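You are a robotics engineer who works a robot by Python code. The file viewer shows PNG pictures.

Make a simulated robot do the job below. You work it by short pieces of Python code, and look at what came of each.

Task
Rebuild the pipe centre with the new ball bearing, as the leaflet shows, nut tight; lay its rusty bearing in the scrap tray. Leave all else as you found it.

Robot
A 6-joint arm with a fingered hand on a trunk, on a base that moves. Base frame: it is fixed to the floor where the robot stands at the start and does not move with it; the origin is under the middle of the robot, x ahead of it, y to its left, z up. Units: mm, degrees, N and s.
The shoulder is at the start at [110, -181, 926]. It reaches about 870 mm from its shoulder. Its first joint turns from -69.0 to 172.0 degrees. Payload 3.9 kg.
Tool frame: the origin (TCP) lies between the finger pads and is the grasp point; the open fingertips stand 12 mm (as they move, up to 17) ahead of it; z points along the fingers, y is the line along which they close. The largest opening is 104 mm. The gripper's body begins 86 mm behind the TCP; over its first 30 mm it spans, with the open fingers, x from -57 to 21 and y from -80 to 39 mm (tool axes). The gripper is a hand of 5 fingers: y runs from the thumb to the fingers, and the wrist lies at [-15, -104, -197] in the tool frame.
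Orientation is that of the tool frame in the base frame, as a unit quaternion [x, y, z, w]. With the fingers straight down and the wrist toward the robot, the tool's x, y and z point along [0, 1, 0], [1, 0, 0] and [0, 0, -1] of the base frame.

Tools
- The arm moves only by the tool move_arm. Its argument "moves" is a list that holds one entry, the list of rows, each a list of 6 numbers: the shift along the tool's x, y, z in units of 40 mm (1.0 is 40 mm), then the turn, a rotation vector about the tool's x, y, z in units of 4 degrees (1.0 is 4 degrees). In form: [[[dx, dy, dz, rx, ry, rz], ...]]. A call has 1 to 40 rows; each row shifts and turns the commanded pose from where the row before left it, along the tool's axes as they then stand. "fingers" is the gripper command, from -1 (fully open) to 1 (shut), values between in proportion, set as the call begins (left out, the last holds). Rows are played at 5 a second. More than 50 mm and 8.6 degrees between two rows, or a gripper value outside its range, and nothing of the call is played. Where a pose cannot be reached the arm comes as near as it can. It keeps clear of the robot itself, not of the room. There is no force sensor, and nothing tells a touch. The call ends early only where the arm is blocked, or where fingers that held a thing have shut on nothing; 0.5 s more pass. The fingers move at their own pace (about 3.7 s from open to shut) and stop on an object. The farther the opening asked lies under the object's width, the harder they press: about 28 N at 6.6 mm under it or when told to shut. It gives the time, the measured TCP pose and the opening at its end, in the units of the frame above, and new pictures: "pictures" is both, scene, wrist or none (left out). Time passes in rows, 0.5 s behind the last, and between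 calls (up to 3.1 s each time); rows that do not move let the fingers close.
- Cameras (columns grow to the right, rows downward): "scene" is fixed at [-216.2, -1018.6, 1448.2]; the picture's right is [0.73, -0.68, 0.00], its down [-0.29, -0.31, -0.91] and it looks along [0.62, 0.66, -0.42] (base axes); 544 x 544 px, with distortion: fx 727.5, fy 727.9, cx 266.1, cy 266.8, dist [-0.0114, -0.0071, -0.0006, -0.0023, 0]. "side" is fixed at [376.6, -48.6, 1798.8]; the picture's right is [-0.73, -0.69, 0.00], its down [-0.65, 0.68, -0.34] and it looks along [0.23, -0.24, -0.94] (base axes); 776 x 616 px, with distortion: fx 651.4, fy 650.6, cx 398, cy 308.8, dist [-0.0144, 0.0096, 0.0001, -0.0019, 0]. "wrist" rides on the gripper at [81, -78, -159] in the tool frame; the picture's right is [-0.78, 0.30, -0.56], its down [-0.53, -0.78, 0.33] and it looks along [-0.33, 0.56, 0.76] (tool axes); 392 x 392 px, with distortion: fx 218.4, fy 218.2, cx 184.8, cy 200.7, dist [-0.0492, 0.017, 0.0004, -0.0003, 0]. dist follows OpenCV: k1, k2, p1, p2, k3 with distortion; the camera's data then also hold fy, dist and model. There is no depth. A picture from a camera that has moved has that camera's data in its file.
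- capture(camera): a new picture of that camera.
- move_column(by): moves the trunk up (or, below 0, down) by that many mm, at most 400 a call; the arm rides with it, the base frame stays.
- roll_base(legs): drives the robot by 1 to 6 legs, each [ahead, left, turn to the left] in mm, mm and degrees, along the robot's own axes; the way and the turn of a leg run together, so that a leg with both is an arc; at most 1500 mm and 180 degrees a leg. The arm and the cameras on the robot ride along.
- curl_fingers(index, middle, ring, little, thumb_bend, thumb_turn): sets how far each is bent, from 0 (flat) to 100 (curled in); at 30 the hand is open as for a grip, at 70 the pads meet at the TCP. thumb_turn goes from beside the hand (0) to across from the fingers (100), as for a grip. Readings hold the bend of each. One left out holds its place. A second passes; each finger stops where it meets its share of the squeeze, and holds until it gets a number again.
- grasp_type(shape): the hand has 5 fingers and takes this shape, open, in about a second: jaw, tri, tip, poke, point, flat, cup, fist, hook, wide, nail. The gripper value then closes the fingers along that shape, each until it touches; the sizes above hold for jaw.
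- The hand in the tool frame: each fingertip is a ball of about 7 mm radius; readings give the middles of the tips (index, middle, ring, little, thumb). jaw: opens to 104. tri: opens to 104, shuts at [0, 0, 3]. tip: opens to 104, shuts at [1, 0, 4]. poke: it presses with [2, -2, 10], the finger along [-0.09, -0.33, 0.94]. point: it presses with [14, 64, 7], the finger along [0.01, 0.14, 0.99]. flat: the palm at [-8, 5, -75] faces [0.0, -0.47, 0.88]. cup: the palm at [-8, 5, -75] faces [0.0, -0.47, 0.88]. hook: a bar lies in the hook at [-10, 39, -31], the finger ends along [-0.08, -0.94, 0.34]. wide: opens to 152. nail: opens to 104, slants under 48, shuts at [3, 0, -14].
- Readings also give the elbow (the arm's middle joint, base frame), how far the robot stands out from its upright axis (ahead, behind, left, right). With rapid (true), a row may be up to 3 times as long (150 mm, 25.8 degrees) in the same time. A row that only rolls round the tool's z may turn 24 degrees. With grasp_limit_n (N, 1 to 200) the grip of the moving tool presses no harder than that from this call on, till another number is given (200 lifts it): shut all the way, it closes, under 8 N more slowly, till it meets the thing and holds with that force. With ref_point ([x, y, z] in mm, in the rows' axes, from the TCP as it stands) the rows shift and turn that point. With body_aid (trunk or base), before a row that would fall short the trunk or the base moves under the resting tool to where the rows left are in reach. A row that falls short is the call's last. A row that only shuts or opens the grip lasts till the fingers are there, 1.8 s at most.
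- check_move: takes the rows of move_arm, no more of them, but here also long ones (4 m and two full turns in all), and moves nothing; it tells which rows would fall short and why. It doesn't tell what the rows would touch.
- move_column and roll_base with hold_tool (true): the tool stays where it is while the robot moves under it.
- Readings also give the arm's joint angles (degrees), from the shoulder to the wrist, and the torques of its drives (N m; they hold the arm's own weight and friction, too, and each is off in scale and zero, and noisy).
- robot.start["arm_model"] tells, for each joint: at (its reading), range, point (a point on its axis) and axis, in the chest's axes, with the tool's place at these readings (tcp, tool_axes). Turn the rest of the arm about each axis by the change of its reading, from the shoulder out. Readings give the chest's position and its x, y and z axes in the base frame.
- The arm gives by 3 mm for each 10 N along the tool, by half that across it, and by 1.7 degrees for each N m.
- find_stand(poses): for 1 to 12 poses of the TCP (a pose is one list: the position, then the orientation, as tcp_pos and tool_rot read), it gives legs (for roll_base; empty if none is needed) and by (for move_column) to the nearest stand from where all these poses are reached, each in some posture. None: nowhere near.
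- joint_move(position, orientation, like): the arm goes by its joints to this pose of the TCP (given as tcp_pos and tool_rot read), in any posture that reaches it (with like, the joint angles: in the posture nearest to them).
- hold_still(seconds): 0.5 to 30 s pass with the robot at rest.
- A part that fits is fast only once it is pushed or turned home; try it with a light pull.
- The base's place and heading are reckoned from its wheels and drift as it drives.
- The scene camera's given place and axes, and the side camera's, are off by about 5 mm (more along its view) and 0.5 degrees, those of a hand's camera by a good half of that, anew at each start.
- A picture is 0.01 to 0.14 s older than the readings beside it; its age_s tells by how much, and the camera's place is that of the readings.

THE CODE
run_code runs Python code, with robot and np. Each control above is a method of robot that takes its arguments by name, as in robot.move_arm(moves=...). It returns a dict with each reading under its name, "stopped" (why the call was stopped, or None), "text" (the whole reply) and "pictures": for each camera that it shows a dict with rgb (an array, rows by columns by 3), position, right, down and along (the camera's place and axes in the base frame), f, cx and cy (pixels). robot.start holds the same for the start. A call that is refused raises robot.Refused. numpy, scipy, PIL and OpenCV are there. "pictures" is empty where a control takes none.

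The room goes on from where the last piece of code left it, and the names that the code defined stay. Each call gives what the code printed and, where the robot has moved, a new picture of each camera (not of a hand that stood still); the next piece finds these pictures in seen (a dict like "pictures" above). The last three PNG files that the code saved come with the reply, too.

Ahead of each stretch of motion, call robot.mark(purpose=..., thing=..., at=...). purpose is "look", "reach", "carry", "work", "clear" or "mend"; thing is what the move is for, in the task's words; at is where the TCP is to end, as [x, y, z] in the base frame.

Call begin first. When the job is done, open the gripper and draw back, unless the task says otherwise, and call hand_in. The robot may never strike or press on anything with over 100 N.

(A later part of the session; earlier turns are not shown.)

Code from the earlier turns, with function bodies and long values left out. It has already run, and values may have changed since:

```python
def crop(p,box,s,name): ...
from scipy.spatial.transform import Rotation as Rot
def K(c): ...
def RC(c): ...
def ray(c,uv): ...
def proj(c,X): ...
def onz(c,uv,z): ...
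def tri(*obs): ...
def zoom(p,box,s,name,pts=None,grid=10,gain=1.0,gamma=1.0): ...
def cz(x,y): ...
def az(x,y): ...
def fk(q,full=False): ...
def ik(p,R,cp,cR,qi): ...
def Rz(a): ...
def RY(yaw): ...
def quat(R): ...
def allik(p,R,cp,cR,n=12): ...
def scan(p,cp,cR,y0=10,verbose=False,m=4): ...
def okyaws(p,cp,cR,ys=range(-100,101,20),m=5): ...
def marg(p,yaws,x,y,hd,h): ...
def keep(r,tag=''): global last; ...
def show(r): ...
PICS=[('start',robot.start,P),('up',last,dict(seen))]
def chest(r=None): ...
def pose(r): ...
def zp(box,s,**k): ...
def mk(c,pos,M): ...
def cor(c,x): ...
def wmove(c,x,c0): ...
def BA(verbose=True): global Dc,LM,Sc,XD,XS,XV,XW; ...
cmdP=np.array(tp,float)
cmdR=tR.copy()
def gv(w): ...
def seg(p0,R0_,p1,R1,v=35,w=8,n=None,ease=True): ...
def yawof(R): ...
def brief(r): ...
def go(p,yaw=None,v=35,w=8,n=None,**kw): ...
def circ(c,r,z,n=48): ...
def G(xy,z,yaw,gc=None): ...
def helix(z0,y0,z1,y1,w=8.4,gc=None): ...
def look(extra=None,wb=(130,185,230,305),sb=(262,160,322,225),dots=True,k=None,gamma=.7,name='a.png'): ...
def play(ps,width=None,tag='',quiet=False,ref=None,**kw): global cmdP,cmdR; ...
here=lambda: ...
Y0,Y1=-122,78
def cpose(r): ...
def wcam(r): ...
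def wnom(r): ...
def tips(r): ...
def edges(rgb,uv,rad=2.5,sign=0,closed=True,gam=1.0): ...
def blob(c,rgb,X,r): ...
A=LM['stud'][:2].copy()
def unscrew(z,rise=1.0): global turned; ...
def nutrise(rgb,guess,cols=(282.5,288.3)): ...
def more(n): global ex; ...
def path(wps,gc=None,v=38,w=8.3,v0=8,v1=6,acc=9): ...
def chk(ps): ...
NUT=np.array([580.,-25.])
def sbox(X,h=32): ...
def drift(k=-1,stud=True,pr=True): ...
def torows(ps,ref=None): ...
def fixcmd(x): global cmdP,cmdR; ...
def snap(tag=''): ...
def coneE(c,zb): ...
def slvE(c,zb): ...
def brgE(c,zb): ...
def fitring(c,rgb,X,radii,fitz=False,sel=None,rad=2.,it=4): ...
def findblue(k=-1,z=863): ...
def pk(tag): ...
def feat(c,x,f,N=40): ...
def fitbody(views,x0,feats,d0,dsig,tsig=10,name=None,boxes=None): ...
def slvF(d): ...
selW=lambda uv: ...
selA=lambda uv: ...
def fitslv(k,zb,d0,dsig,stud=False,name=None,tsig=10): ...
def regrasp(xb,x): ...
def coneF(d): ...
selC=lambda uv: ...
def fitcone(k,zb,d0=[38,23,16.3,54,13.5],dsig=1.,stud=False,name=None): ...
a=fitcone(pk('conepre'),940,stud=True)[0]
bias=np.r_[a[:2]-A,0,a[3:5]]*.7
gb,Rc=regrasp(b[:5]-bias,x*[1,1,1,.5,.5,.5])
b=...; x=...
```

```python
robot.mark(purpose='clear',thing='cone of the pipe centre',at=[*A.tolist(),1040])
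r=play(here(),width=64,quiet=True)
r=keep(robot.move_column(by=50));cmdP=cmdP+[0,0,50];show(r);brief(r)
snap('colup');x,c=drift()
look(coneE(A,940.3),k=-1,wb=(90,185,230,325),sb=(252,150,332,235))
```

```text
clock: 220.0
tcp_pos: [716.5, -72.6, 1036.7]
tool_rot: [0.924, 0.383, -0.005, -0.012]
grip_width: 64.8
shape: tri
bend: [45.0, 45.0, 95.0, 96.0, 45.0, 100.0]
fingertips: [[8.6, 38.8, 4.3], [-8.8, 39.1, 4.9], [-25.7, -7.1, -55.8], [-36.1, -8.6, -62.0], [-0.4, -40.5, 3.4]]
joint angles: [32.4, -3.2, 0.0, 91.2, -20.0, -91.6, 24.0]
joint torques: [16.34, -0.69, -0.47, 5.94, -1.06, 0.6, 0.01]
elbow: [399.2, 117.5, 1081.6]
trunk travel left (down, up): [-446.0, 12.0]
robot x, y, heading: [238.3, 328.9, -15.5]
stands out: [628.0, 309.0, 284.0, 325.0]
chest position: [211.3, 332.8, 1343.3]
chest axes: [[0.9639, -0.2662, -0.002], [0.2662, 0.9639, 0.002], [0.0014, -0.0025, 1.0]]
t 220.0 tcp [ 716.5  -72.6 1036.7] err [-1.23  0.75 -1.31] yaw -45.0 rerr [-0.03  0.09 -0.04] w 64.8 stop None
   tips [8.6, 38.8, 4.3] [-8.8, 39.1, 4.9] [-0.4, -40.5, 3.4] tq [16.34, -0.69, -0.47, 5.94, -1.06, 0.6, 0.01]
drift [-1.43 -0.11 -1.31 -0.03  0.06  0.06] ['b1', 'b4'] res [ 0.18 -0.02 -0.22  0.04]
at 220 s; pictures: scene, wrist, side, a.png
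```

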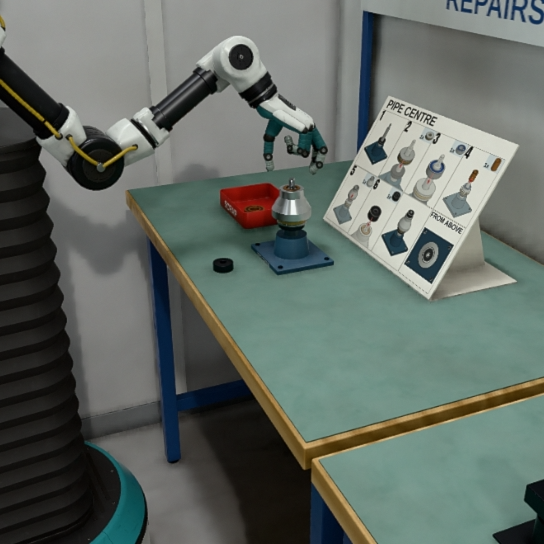

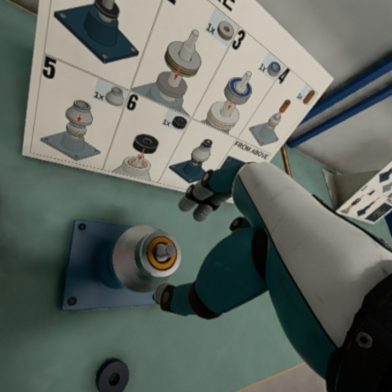

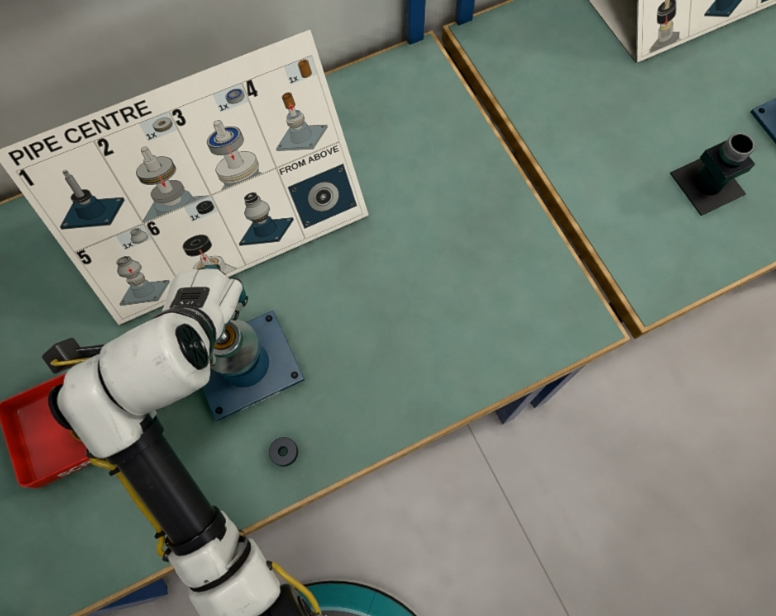

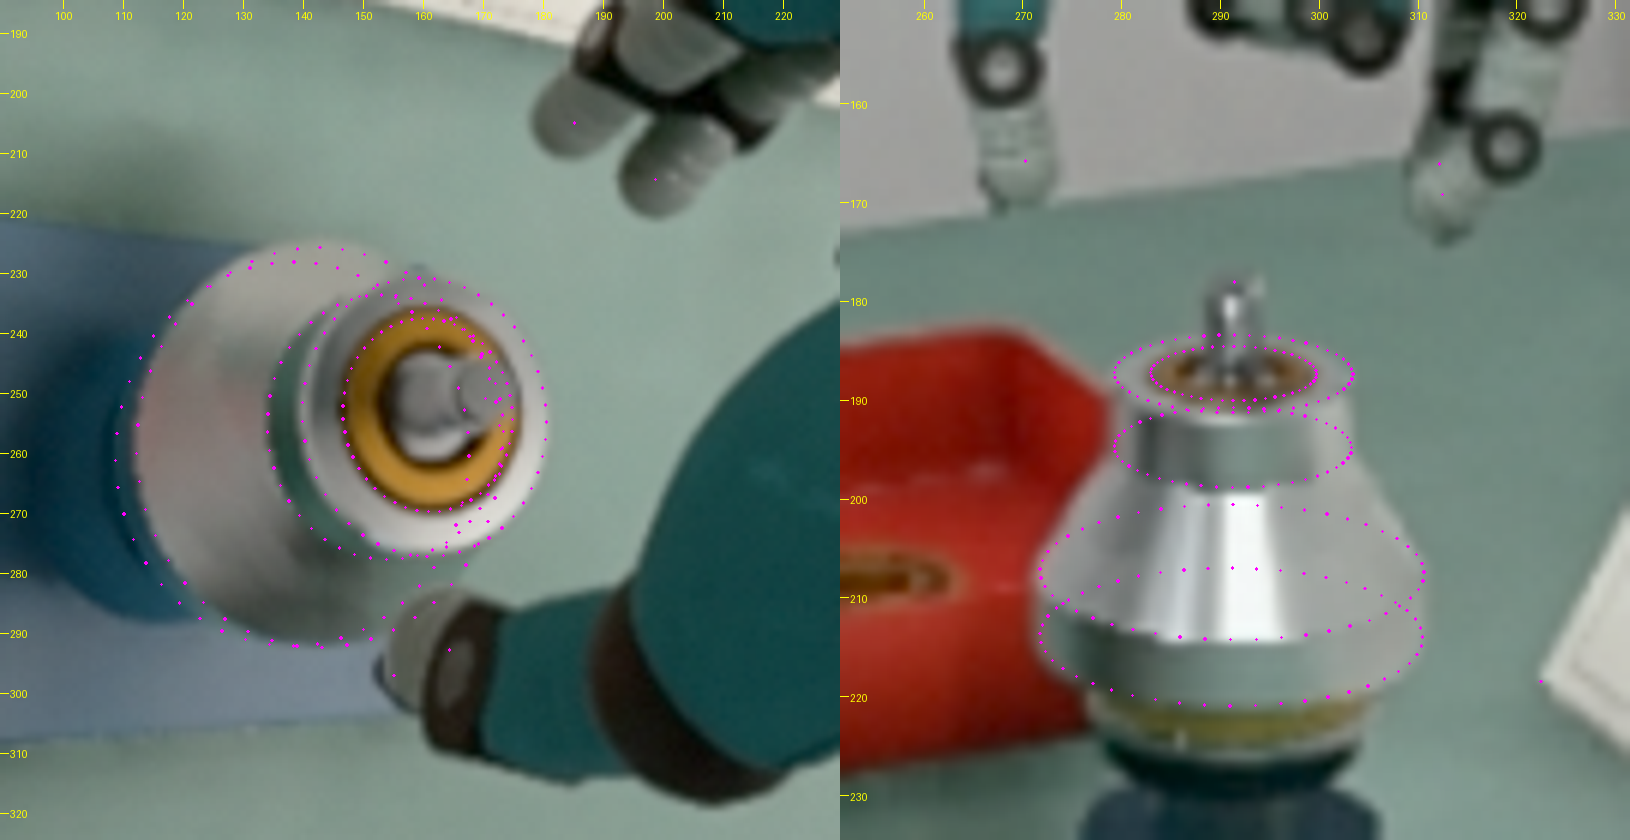

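```python
fixcmd([-1.1,0,-1.0,0,0,0])
sd=robot.capture(camera='side')['pictures']['side'];Xn=fitring(Dc,sd['rgb'],[*NUT,865],[(19,0)],rad=1.5)[0];print(Xn)
robot.mark(purpose='reach',thing='nut of the pipe centre',at=[*NUT.tolist(),863.5])
GC=np.array([-2.1,-.4,0])
ps=path([(*(A+(NUT-A)*.85),1040,10,45),(*NUT,950,30,30),(*NUT,884,30)],v=40,v0=14,v1=5,acc=11)
dR=Rot.from_matrix(cmdR@RY(-45).T).as_rotvec()
ps=[(p,Rot.from_rotvec(dR*max(0,1-(i+1)/5)).as_matrix()@R) for i,(p,R) in enumerate(ps)];assert chk(ps)
r=play(ps,width=54);snap('nuthover')
r_,pp=PICS[-1][1:]
print(fitring(wcam(r_),pp['wrist']['rgb'],[*NUT,865],[(19,0)],rad=2.5,sel=lambda uv:uv[:,0]>170))
look(np.r_[circ(NUT,19,865),circ(NUT,19,850.3)],k=-1,sb=sbox([*NUT,870]))
```

```text
[581.21 -25.17 865.  ]
rows 14 min [  2.  -1.   0.  97. -14. -98. -38.] max [ 29.  26.   0. 123.  47. -79.  18.] err 0.0
t 223.3 tcp [577.8 -22.5 883.9] err [-1.5   0.48 -0.1 ] yaw 30.0 rerr [-0.06 -0.1  -0.  ] w 53.3 stop None
   tips [9.1, 34.2, 3.8] [-9.4, 34.6, 4.0] [0.2, -35.1, 3.3] tq [9.13, 4.15, -0.54, 6.32, -0.39, 0.51, 0.12]
(array([580.51, -24.  , 865.  ]), array([19.49]), np.float64(0.13), 41)
at 223 s; pictures: scene, wrist, side, a.png
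```

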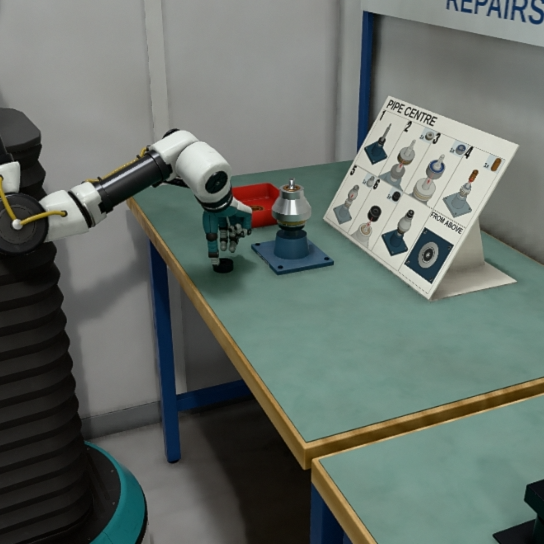

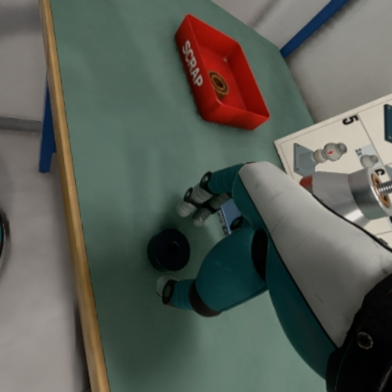

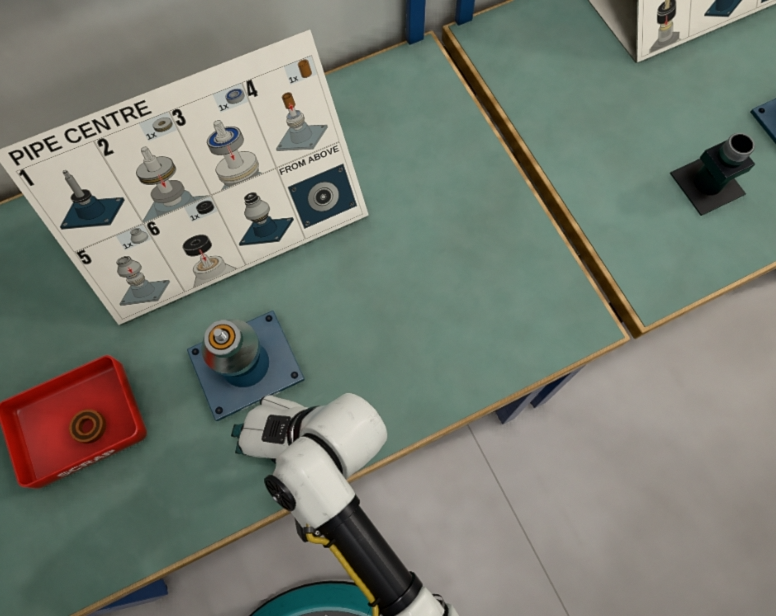

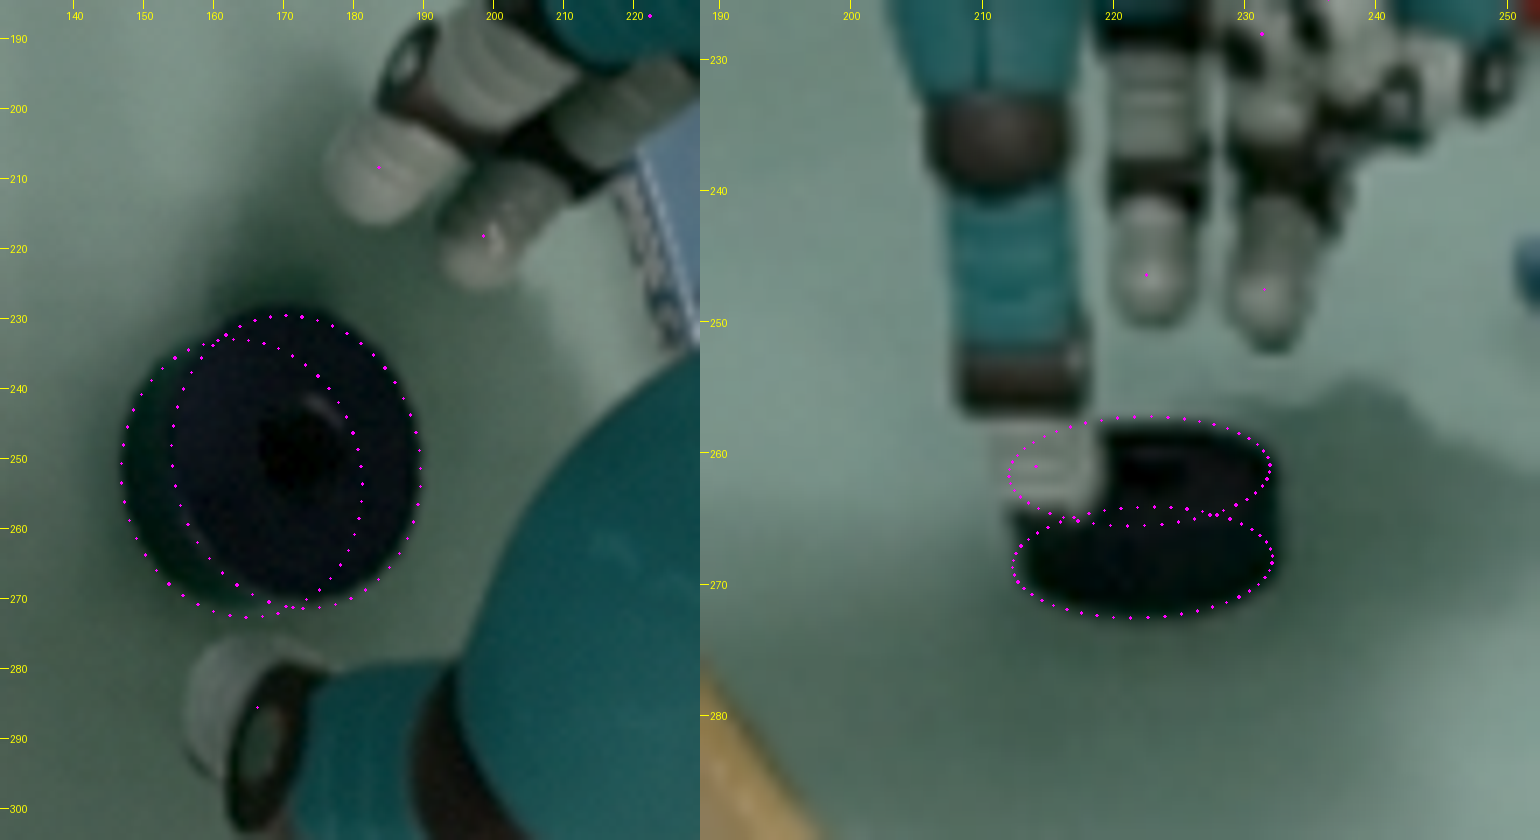

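```python
N2=np.array([580.4,-24.3])
r=play(path([(*N2,863.3,30)],v0=8,v1=3),quiet=True,pictures='both',tag='nutpre')
r=play(here(),width=20,grasp_limit_n=12,pictures='both',tag='nutgrip');assert r['grip_width']>26
robot.mark(purpose='carry',thing='nut of the pipe centre',at=[*A.tolist(),1014])
ps=path([(*N2,1000,35,60),(*(A+(N2-A)*.5),1044,48,35),(*A,1047,57,12),(*A,1030.5,60)],v=32,v0=4,v1=3,acc=8);assert chk(ps)
r=play(ps);snap('nutover');x,c=drift(stud=False)
def nutF(d):
    R,L=d
    return [[('arc',R-.3,L,92,268),('arc',R-.3,0,-88,88),('sil',R,2,L-2,1),('sil',R,2,L-2,-1)],
            [('arc',R-.3,0,-85,-10),('sil',R,2,L-2,-1),('arc',R-.3,L,190,265)]]
selN=lambda uv:~(((uv[:,0]>160)&(uv[:,1]>262.5)&(uv[:,0]<184))|((uv[:,0]>198)&(uv[:,1]>252)))
def fitnut(k,zb,d0=[19.3,14.7],dsig=.7,name=None):
    x,c=drift(k,stud=False,pr=False);pp=PICS[k][2]
    return fitbody([(c,pp['wrist']['rgb'],selN),(Sc,pp['scene']['rgb'],selA)],[*A,zb,0,0],nutF,np.array(d0),dsig,2,name,[(135,205,220,290),sbox([*A,zb+5],20)])
print(fitnut(pk('nutlift'),1010,name='b.png'));print(fitnut(-1,1017,name='a.png'),A)
```

```text
t 226.3 tcp [579.8 -22.3 863.2] err [ 0.1  -0.02 -0.1 ] yaw 30.0 rerr [-0.06 -0.1  -0.  ] w 33.2 stop None
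   tips [8.5, 21.4, 3.2] [-9.0, 22.7, 4.5] [-0.9, -25.4, 3.2] tq [9.29, 4.2, -0.42, 6.42, -0.32, 0.61, 0.08]
rows 16 min [   2.   17.    0.   69.   44. -107.  -67.] max [ 47.  28.   0. 117.  59. -77. -30.] err 0.0
t 230.7 tcp [ 713.4  -72.5 1032.8] err [-0.13  1.45  2.3 ] yaw 60.1 rerr [ 0.08 -0.14  0.09] w 32.4 stop None
   tips [8.5, 21.4, 3.2] [-8.3, 23.4, 4.1] [-0.9, -25.4, 3.2] tq [18.56, 3.63, -0.54, 6.17, 0.18, 0.26, 0.1]
drift [ 0.72  0.09  1.04  0.07 -0.1   0.2 ] ['b1', 'b2', 'b3'] res [-0.06 -0.01  0.    0.03  0.07 -0.03]
(array([ 715.3 ,  -76.07, 1010.34,    0.7 ,   -0.37,   19.11,   15.53]), 0.1)
(array([ 714.98,  -74.59, 1018.31,    1.83,   -1.16,   19.37,   14.81]), 0.09) [715.15 -75.35]
at 231 s; pictures: scene, wrist, side, b.png, a.png
```

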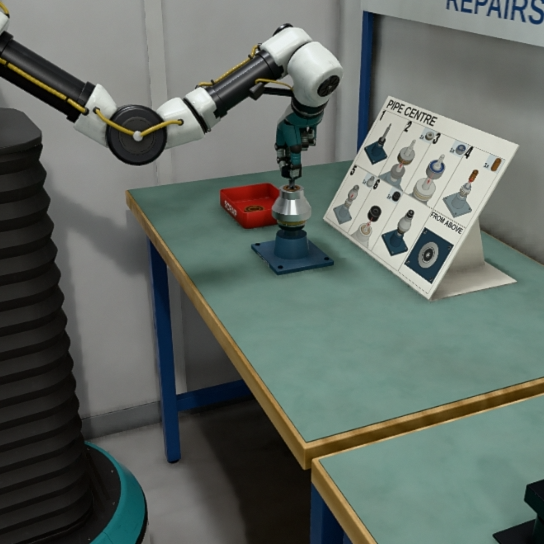

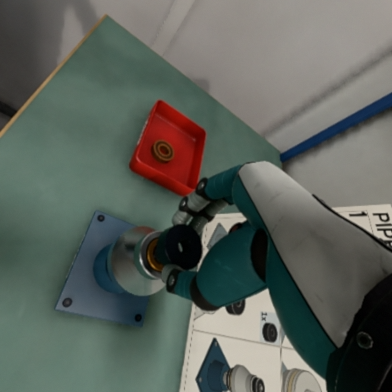

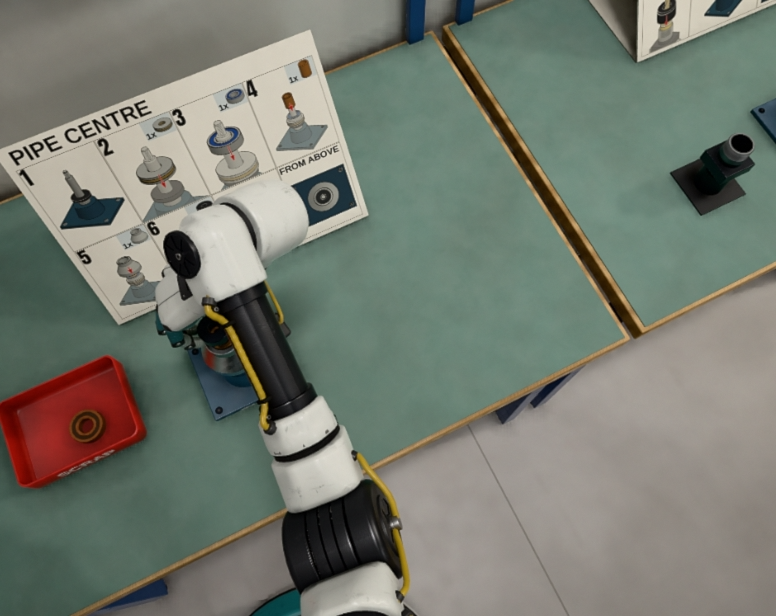

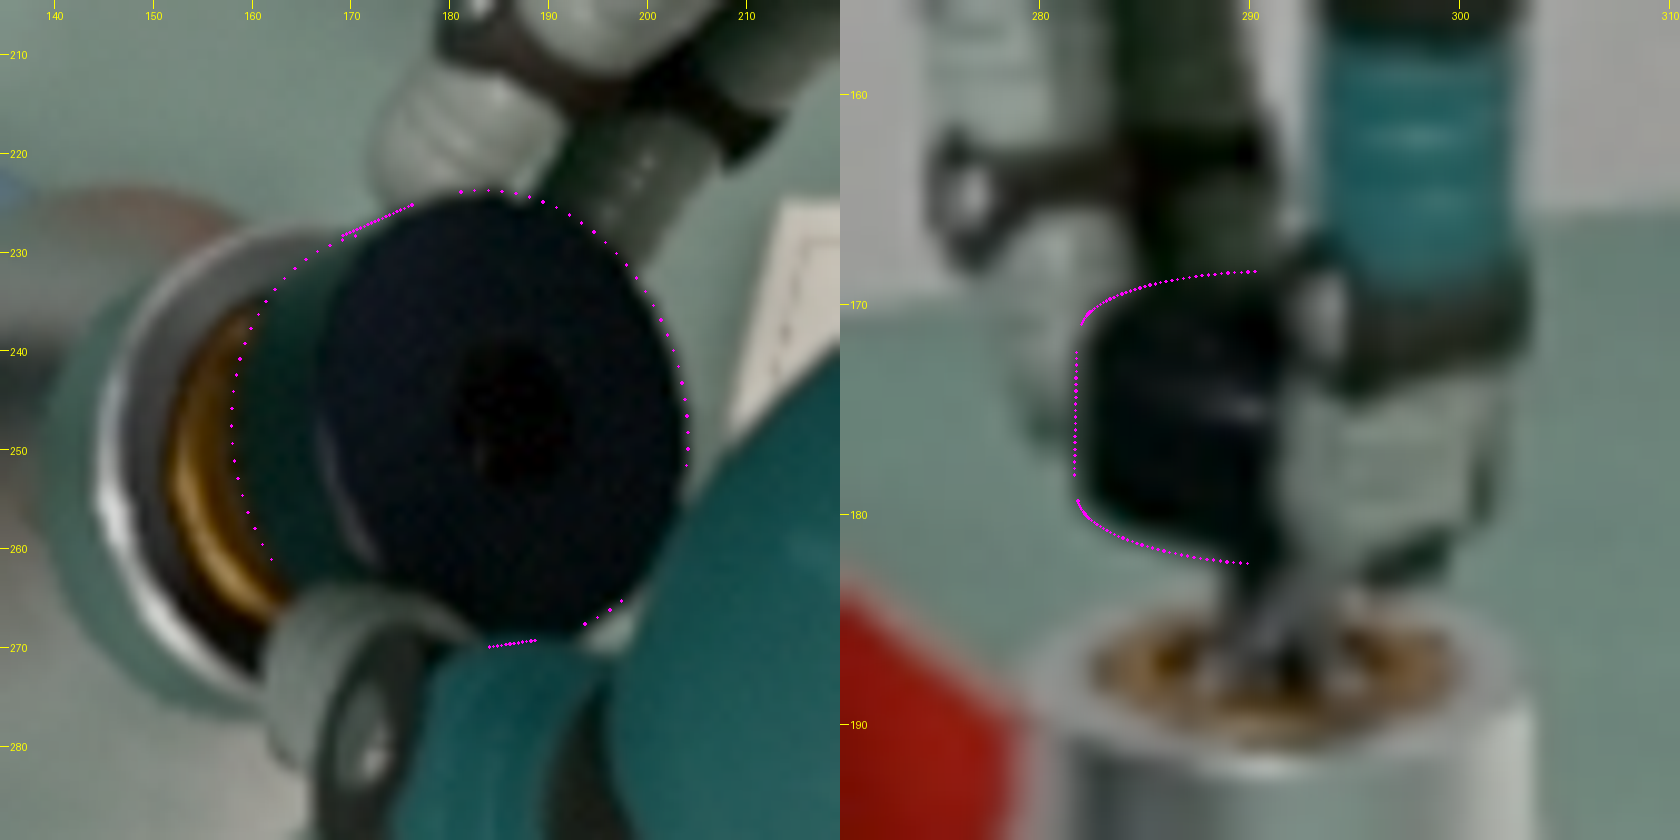

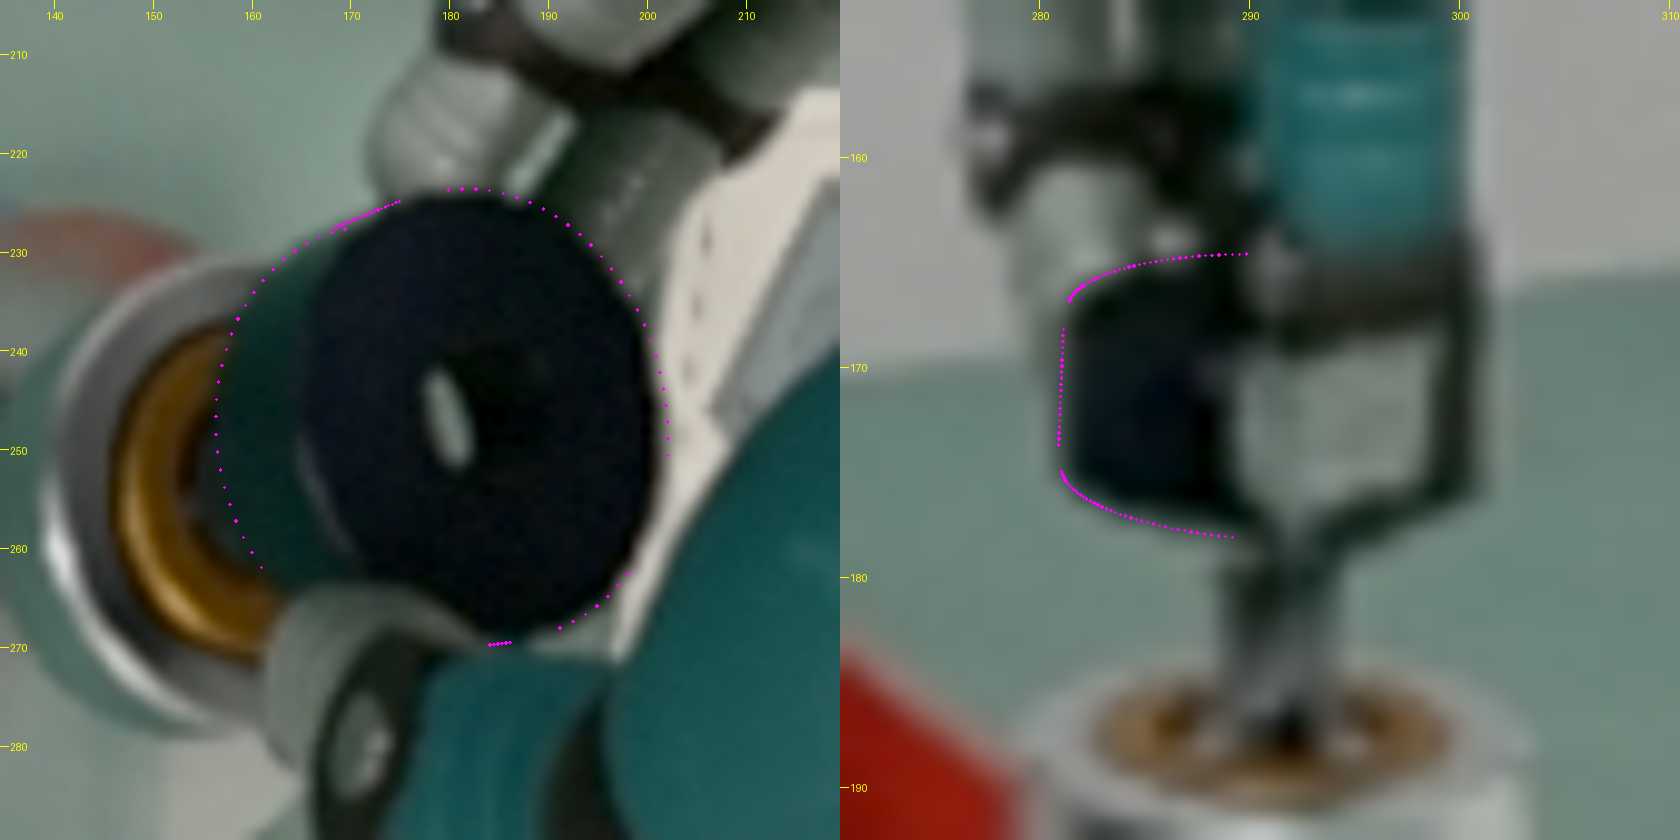

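```python
gb,Rn=regrasp([715.05,-74.55,1018.3,.5,-.4],x*[1,1,1,.5,.5,.5]);print(gb)
RN=lambda y:Rz(y-yawof(Rn))@Rn
r=play([G(A,z,RN(y),gb) for z,y in ((1016.5,60),(1015,60.5),(1013.5,61),(1012,61.5),(1010.5,62),(1009,62.5))]);snap('nutin');x,c=drift(stud=False)
print(fitnut(-1,1010,name='a.png'),A)
```

```text
[-1.03 -0.21 13.24]
t 232.2 tcp [ 712.8  -73.5 1022.4] err [-1.4   1.1   0.18] yaw 62.3 rerr [-0.07  0.31 -0.16] w 32.8 stop None
   tips [8.5, 21.4, 3.2] [-9.1, 23.2, 3.6] [-0.9, -25.4, 3.2] tq [18.78, 3.92, -0.44, 5.88, -0.37, 0.09, 0.04]
drift [-0.07 -0.91 -0.34 -0.05  0.32 -0.11] ['b1', 'b2', 'b3'] res [-0.1   0.06  0.   -0.09  0.09  0.05]
(array([ 714.58,  -76.53, 1009.35,   -0.2 ,    0.25,   19.34,   15.  ]), 0.04) [715.15 -75.35]
at 232 s; pictures: scene, wrist, side, a.png
```

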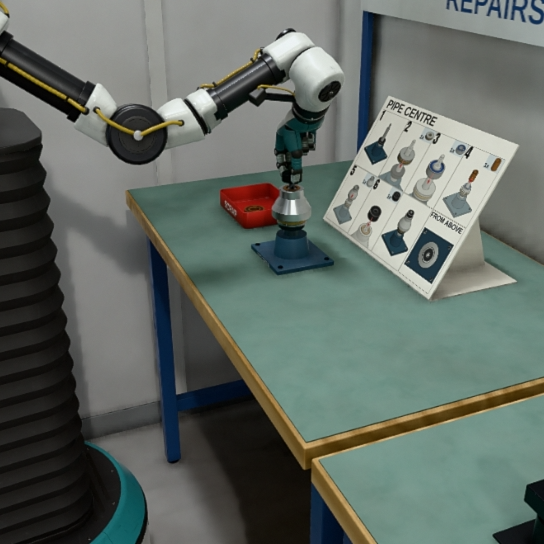

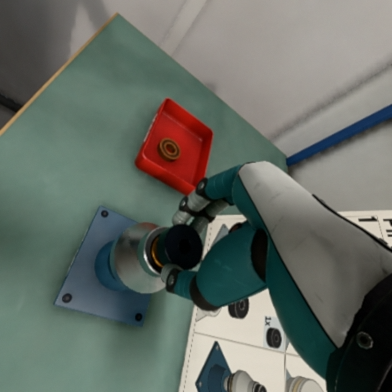

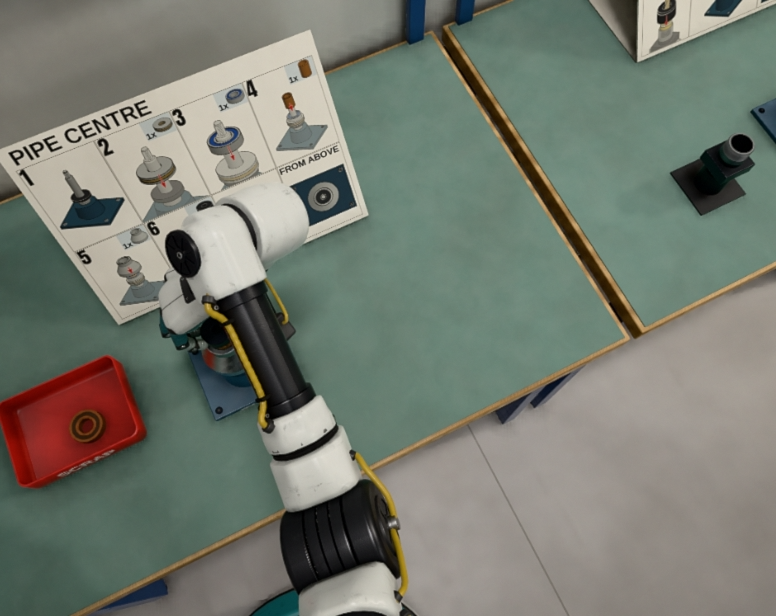

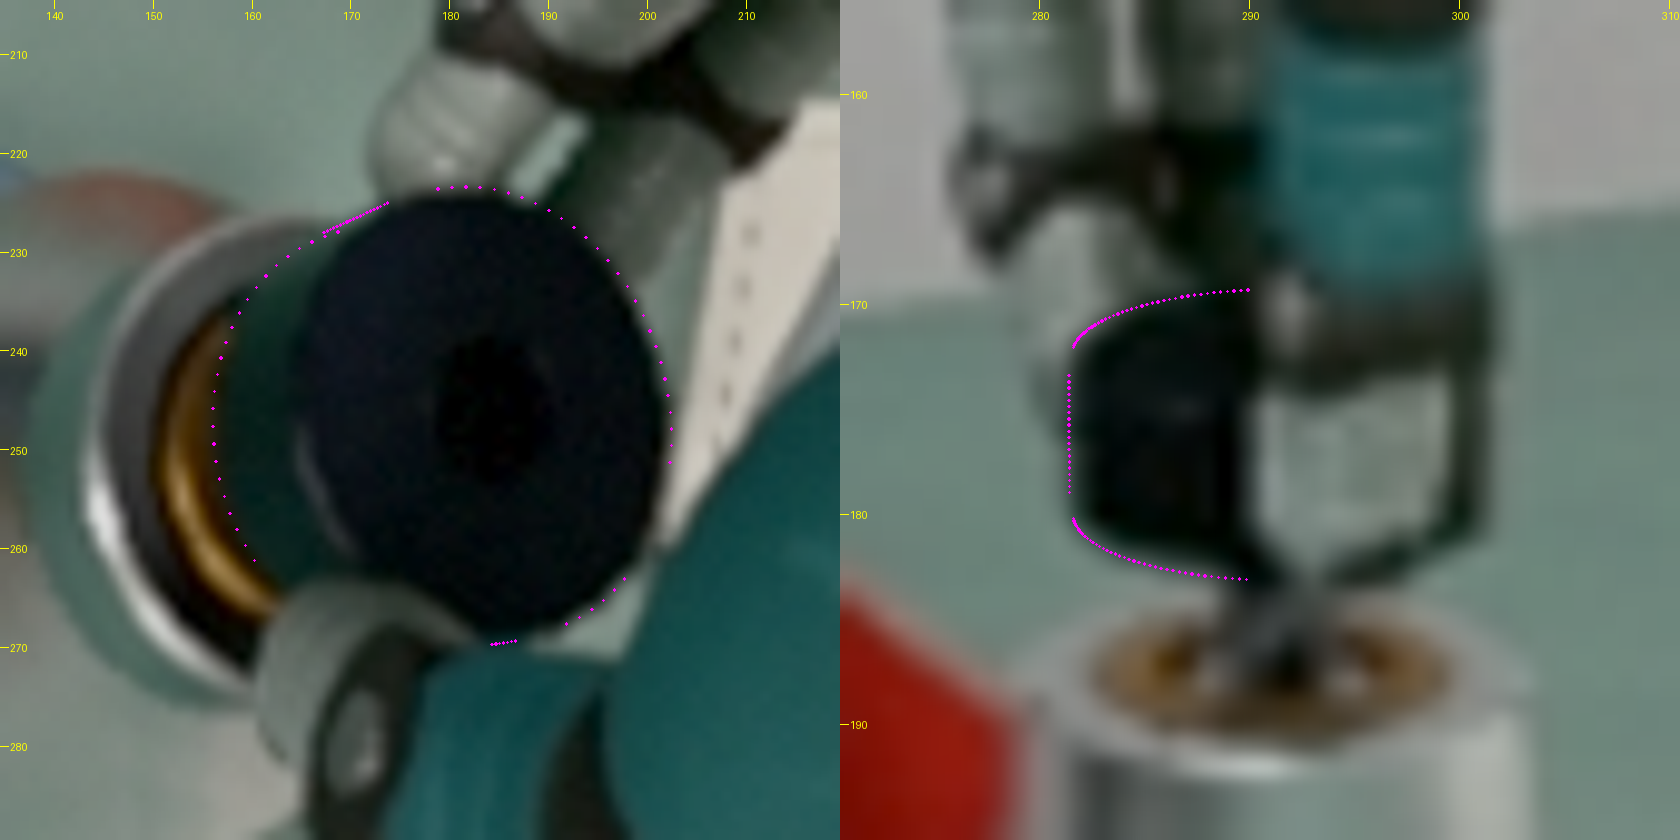

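```python
fixcmd([-.3,-.6,0,0,.1,0])
r=play([G(A,z,RN(y),gb) for z,y in ((1007.5,64.5),(1005.5,68),(1003.5,72),(1001.7,75),(1000.2,76))],pictures='both',tag='nutstart');drift(stud=False)
print(fitnut(-1,1001.5,name='a.png'))
if fitnut(-1,1001.5)[0][2]<1002.6:
    robot.mark(purpose='work',thing='nut of the pipe centre',at=[*A.tolist(),1007])
    n=25;wt=np.ones(n);wt[0]=wt[-1]=.5;s=np.cumsum(wt)/wt.sum()
    r=play([G(A,1000.2-1.0*a,RN(76+(Y0-76)*a),gb) for a in s],ref=gb,pictures='both',tag='in1');drift(stud=False)
    turned=76-Y0
    print(turned,nutrise(r['pictures']['scene']['rgb'],6.2))
    look(circ(A,19,1009.5+6),k=-1,name='b.png')
```

```text
t 233.4 tcp [ 714.2  -74.6 1015.7] err [0.15 0.24 2.28] yaw 75.6 rerr [-0.14 -0.25 -0.36] w 32.9 stop None
   tips [8.5, 21.4, 3.2] [-9.5, 22.0, 4.2] [1.9, -25.0, 3.1] tq [19.93, 2.0, -0.5, 5.51, -0.05, 0.56, -0.07]
drift [ 1.45 -0.16  1.52 -0.13 -0.21 -0.3 ] ['b1', 'b2', 'b3'] res [ 0.02  0.01 -0.03 -0.04  0.04  0.03]
(array([ 715.23,  -75.75, 1002.21,    0.47,    0.51,   19.31,   15.06]), 0.05)
t 238.8 tcp [ 715.6  -74.2 1014.1] err [-0.43  1.96  1.68] yaw -122.0 rerr [-0.45  0.08 -0.05] w 32.3 stop None
   tips [8.5, 21.4, 3.2] [-9.1, 23.6, 4.8] [0.9, -25.7, 2.9] tq [18.96, -2.38, -0.46, 5.18, -1.26, -0.71, 0.03]
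drift [-0.    0.61  1.82 -0.41  0.07  0.06] ['b1', 'b3', 'b4'] res [ 0.07 -0.15 -0.05 -0.03 -0.01  0.16]
198 5.99268019143441
at 239 s; pictures: scene, wrist, side, a.png, b.png
```

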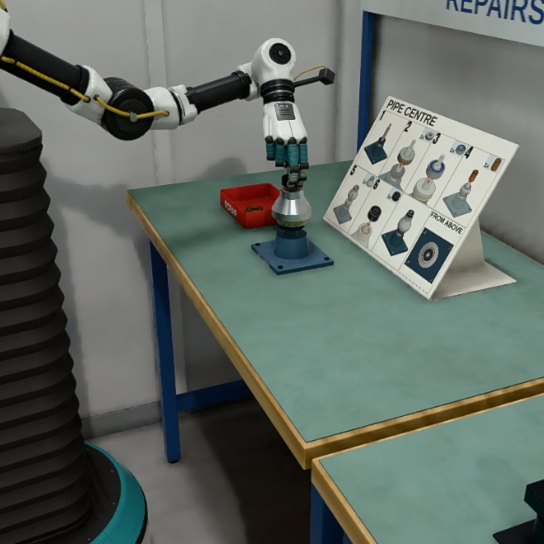

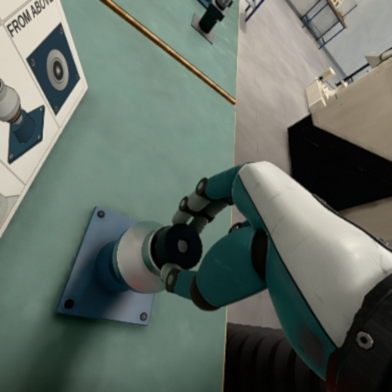

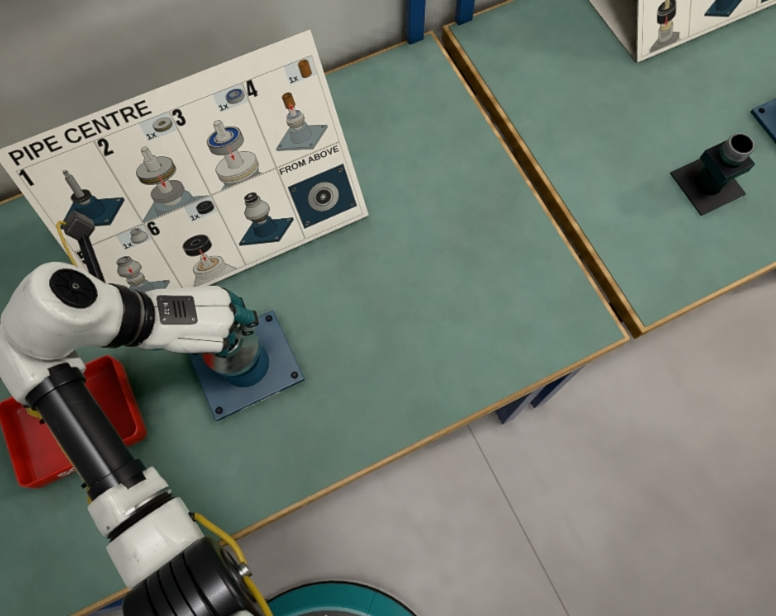

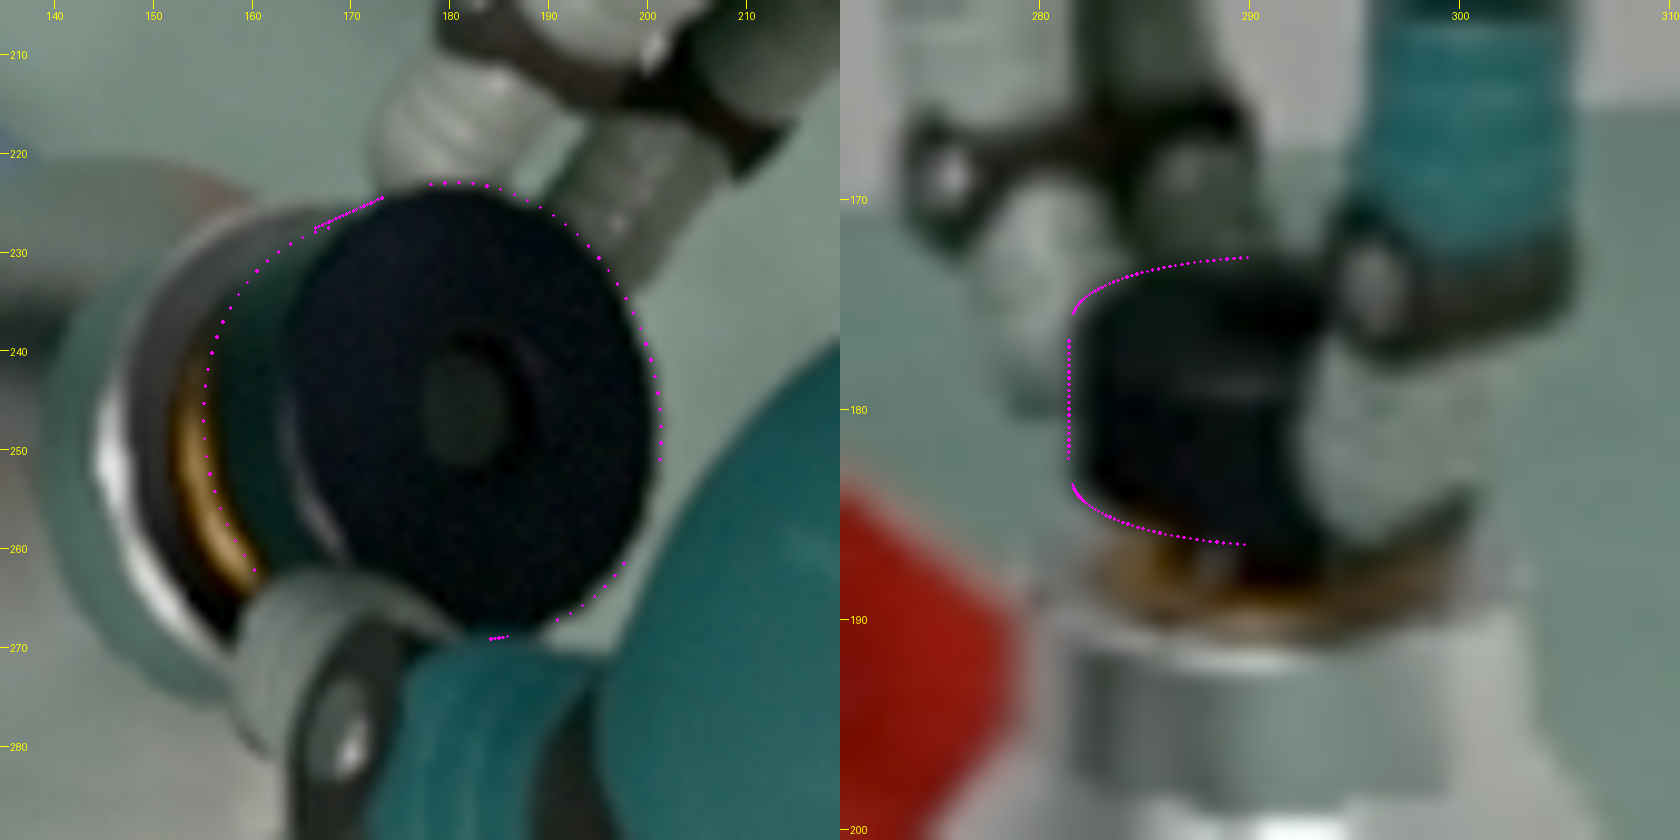

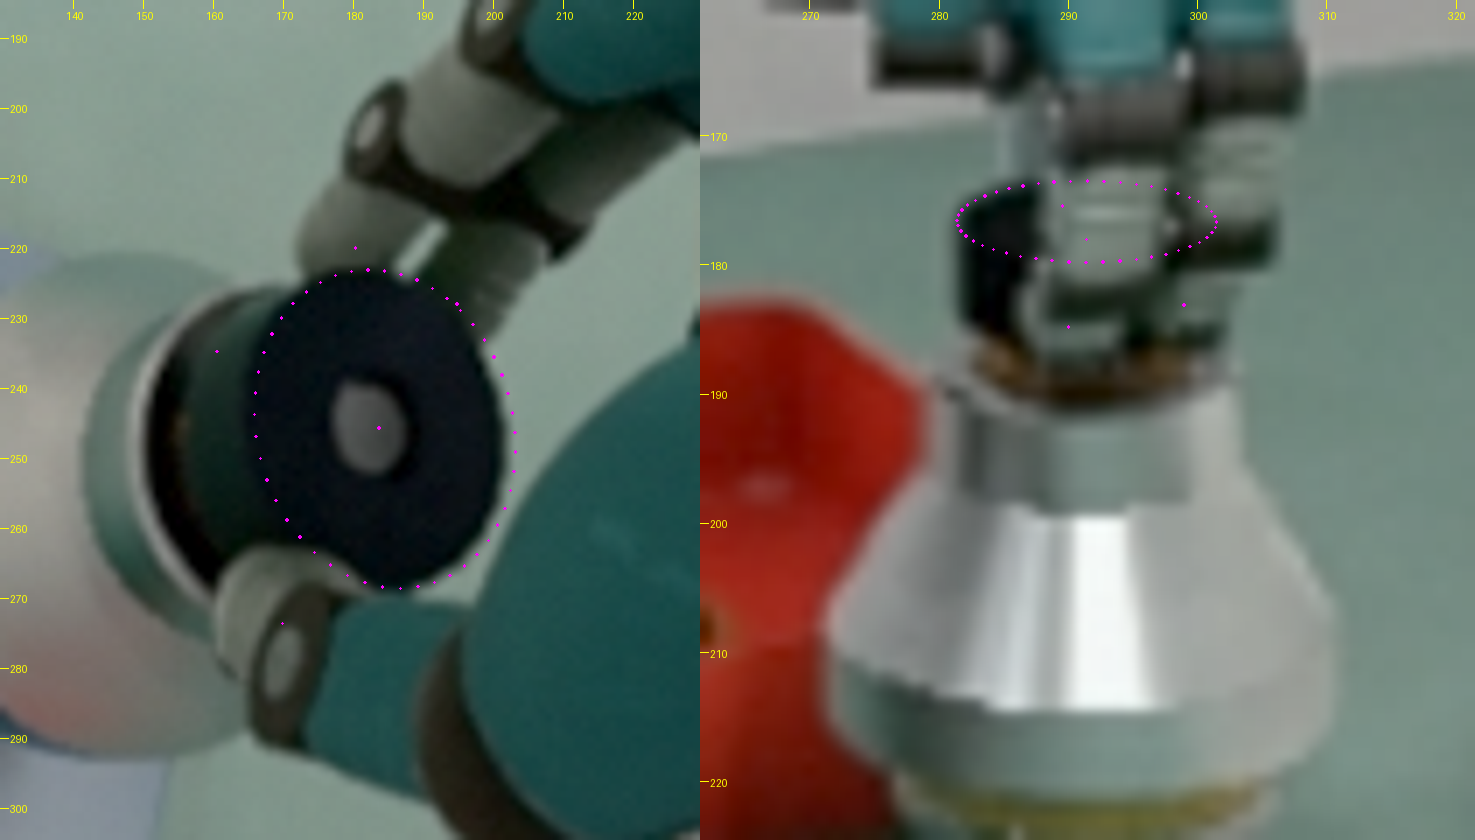

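```python
GC=np.array([-2.0,-.4,0]);Y1=76
def back(z,y1=Y1):
    c=cmdP+cmdR@GC;y=yawof(cmdR);n=int(np.ceil(abs(y-y1)/17))+1;wt=np.ones(n);wt[0]=wt[-1]=.45;s=np.cumsum(wt)/wt.sum()
    ps=[G(c,c[2],cmdR@Rz(-(y1-y)*a)) for a in s[:-1]]+[G(A,z,y1)]
    return play(here()+ps,width=50,ref=GC,pictures='both',tag='back%d'%turned,quiet=True)
rise=6.0
for i in range(5):
    back(1007.3+rise)
    turned+=Y1-Y0
    r=play(here()+helix(1007.3+rise,Y1,1007.3+rise-1.0,Y0),width=20,grasp_limit_n=12,ref=GC,pictures='both',tag='in%d'%turned)
    rise-=(Y1-Y0)/360*1.75;m=nutrise(r['pictures']['scene']['rgb'],rise);print(turned,'expected',rise,'measured',m)
    if not abs(m-rise)<.7: break
drift(-2,stud=False);drift(stud=False)
look(circ(A,19,1009.5),k=-1)
```

```text
t 249.4 tcp [ 717.2  -76.2 1013.4] err [0.57 0.55 1.1 ] yaw -122.2 rerr [-0.17 -0.19 -0.16] w 32.3 stop None
   tips [9.0, 22.3, 3.8] [-9.3, 23.4, 3.3] [0.4, -24.8, 3.0] tq [20.07, -2.6, -0.42, 6.13, -1.21, 0.09, 0.07]
396 expected 5.0375 measured 5.255038788677621
t 259.6 tcp [ 715.9  -76.7 1011.6] err [-0.73  0.05  0.26] yaw -122.2 rerr [-0.66  0.19 -0.16] w 29.4 stop None
   tips [9.2, 21.3, 4.2] [-9.4, 23.5, 5.0] [-0.5, -26.0, 2.7] tq [21.61, -3.84, -0.48, 6.44, -1.03, 0.22, 0.14]
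594 expected 4.074999999999999 measured 4.076207426437037
t 269.6 tcp [ 716.   -75.2 1012.1] err [-0.63  1.55  1.73] yaw -122.0 rerr [-0.36 -0.02 -0.05] w 31.0 stop None
   tips [9.3, 22.0, 3.9] [-9.5, 23.1, 3.7] [-0.1, -25.3, 2.5] tq [21.48, -1.96, -0.46, 6.71, -1.51, 0.34, 0.18]
792 expected 3.112499999999999 measured 2.9328914924536713
t 279.5 tcp [ 717.3  -75.3 1012.8] err [0.67 1.45 3.39] yaw -122.0 rerr [-0.17 -0.19 -0.05] w 32.6 stop None
   tips [8.3, 22.4, 4.7] [-9.1, 24.0, 3.8] [-0.8, -24.3, 3.2] tq [20.81, -2.09, -0.47, 6.11, -1.25, 0.39, 0.2]
990 expected 2.1499999999999986 measured 2.1487670536876236
t 289.6 tcp [ 715.8  -76.6 1013.7] err [-0.83  0.15  5.25] yaw -121.9 rerr [-0.25 -0.05  0.06] w 30.2 stop None
   tips [8.7, 21.3, 4.4] [-8.5, 22.2, 5.2] [0.4, -25.2, 3.0] tq [21.03, -2.23, -0.33, 6.56, -1.34, 0.47, 0.22]
1188 expected 1.1874999999999984 measured 0.9946609578148797
Traceback (most recent call last):
  File "code71", line 14, in <module>
    drift(-2,stud=False);drift(stud=False)
    ~~~~~^^^^^^^^^^^^^^^
  File "code31", line 19, in drift
    s=least_squares(f,x,loss='soft_l1');x=s.x
  File "code31", line 18, in <lambda>
    f=lambda x:np.r_[(proj(wmove(c,x,p),[LM[b] for b in o])-np.array(list(o.values()))).ravel()/.2,(x[3:]-rr)/.09,x[:3]/2]
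                      ~~~~^^^^^^^^^^^^^^^^^^^^^^^^^^^^^^^^^
  File "code2", line 13, in proj
    Xc=(X-np.array(c['position']))@RC(c).T
        ~^~~~~~~~~~~~~~~~~~~~~~~~
ValueError: operands could not be broadcast together with shapes (1,0) (3,)
at 290 s; pictures: scene, wrist, side
```

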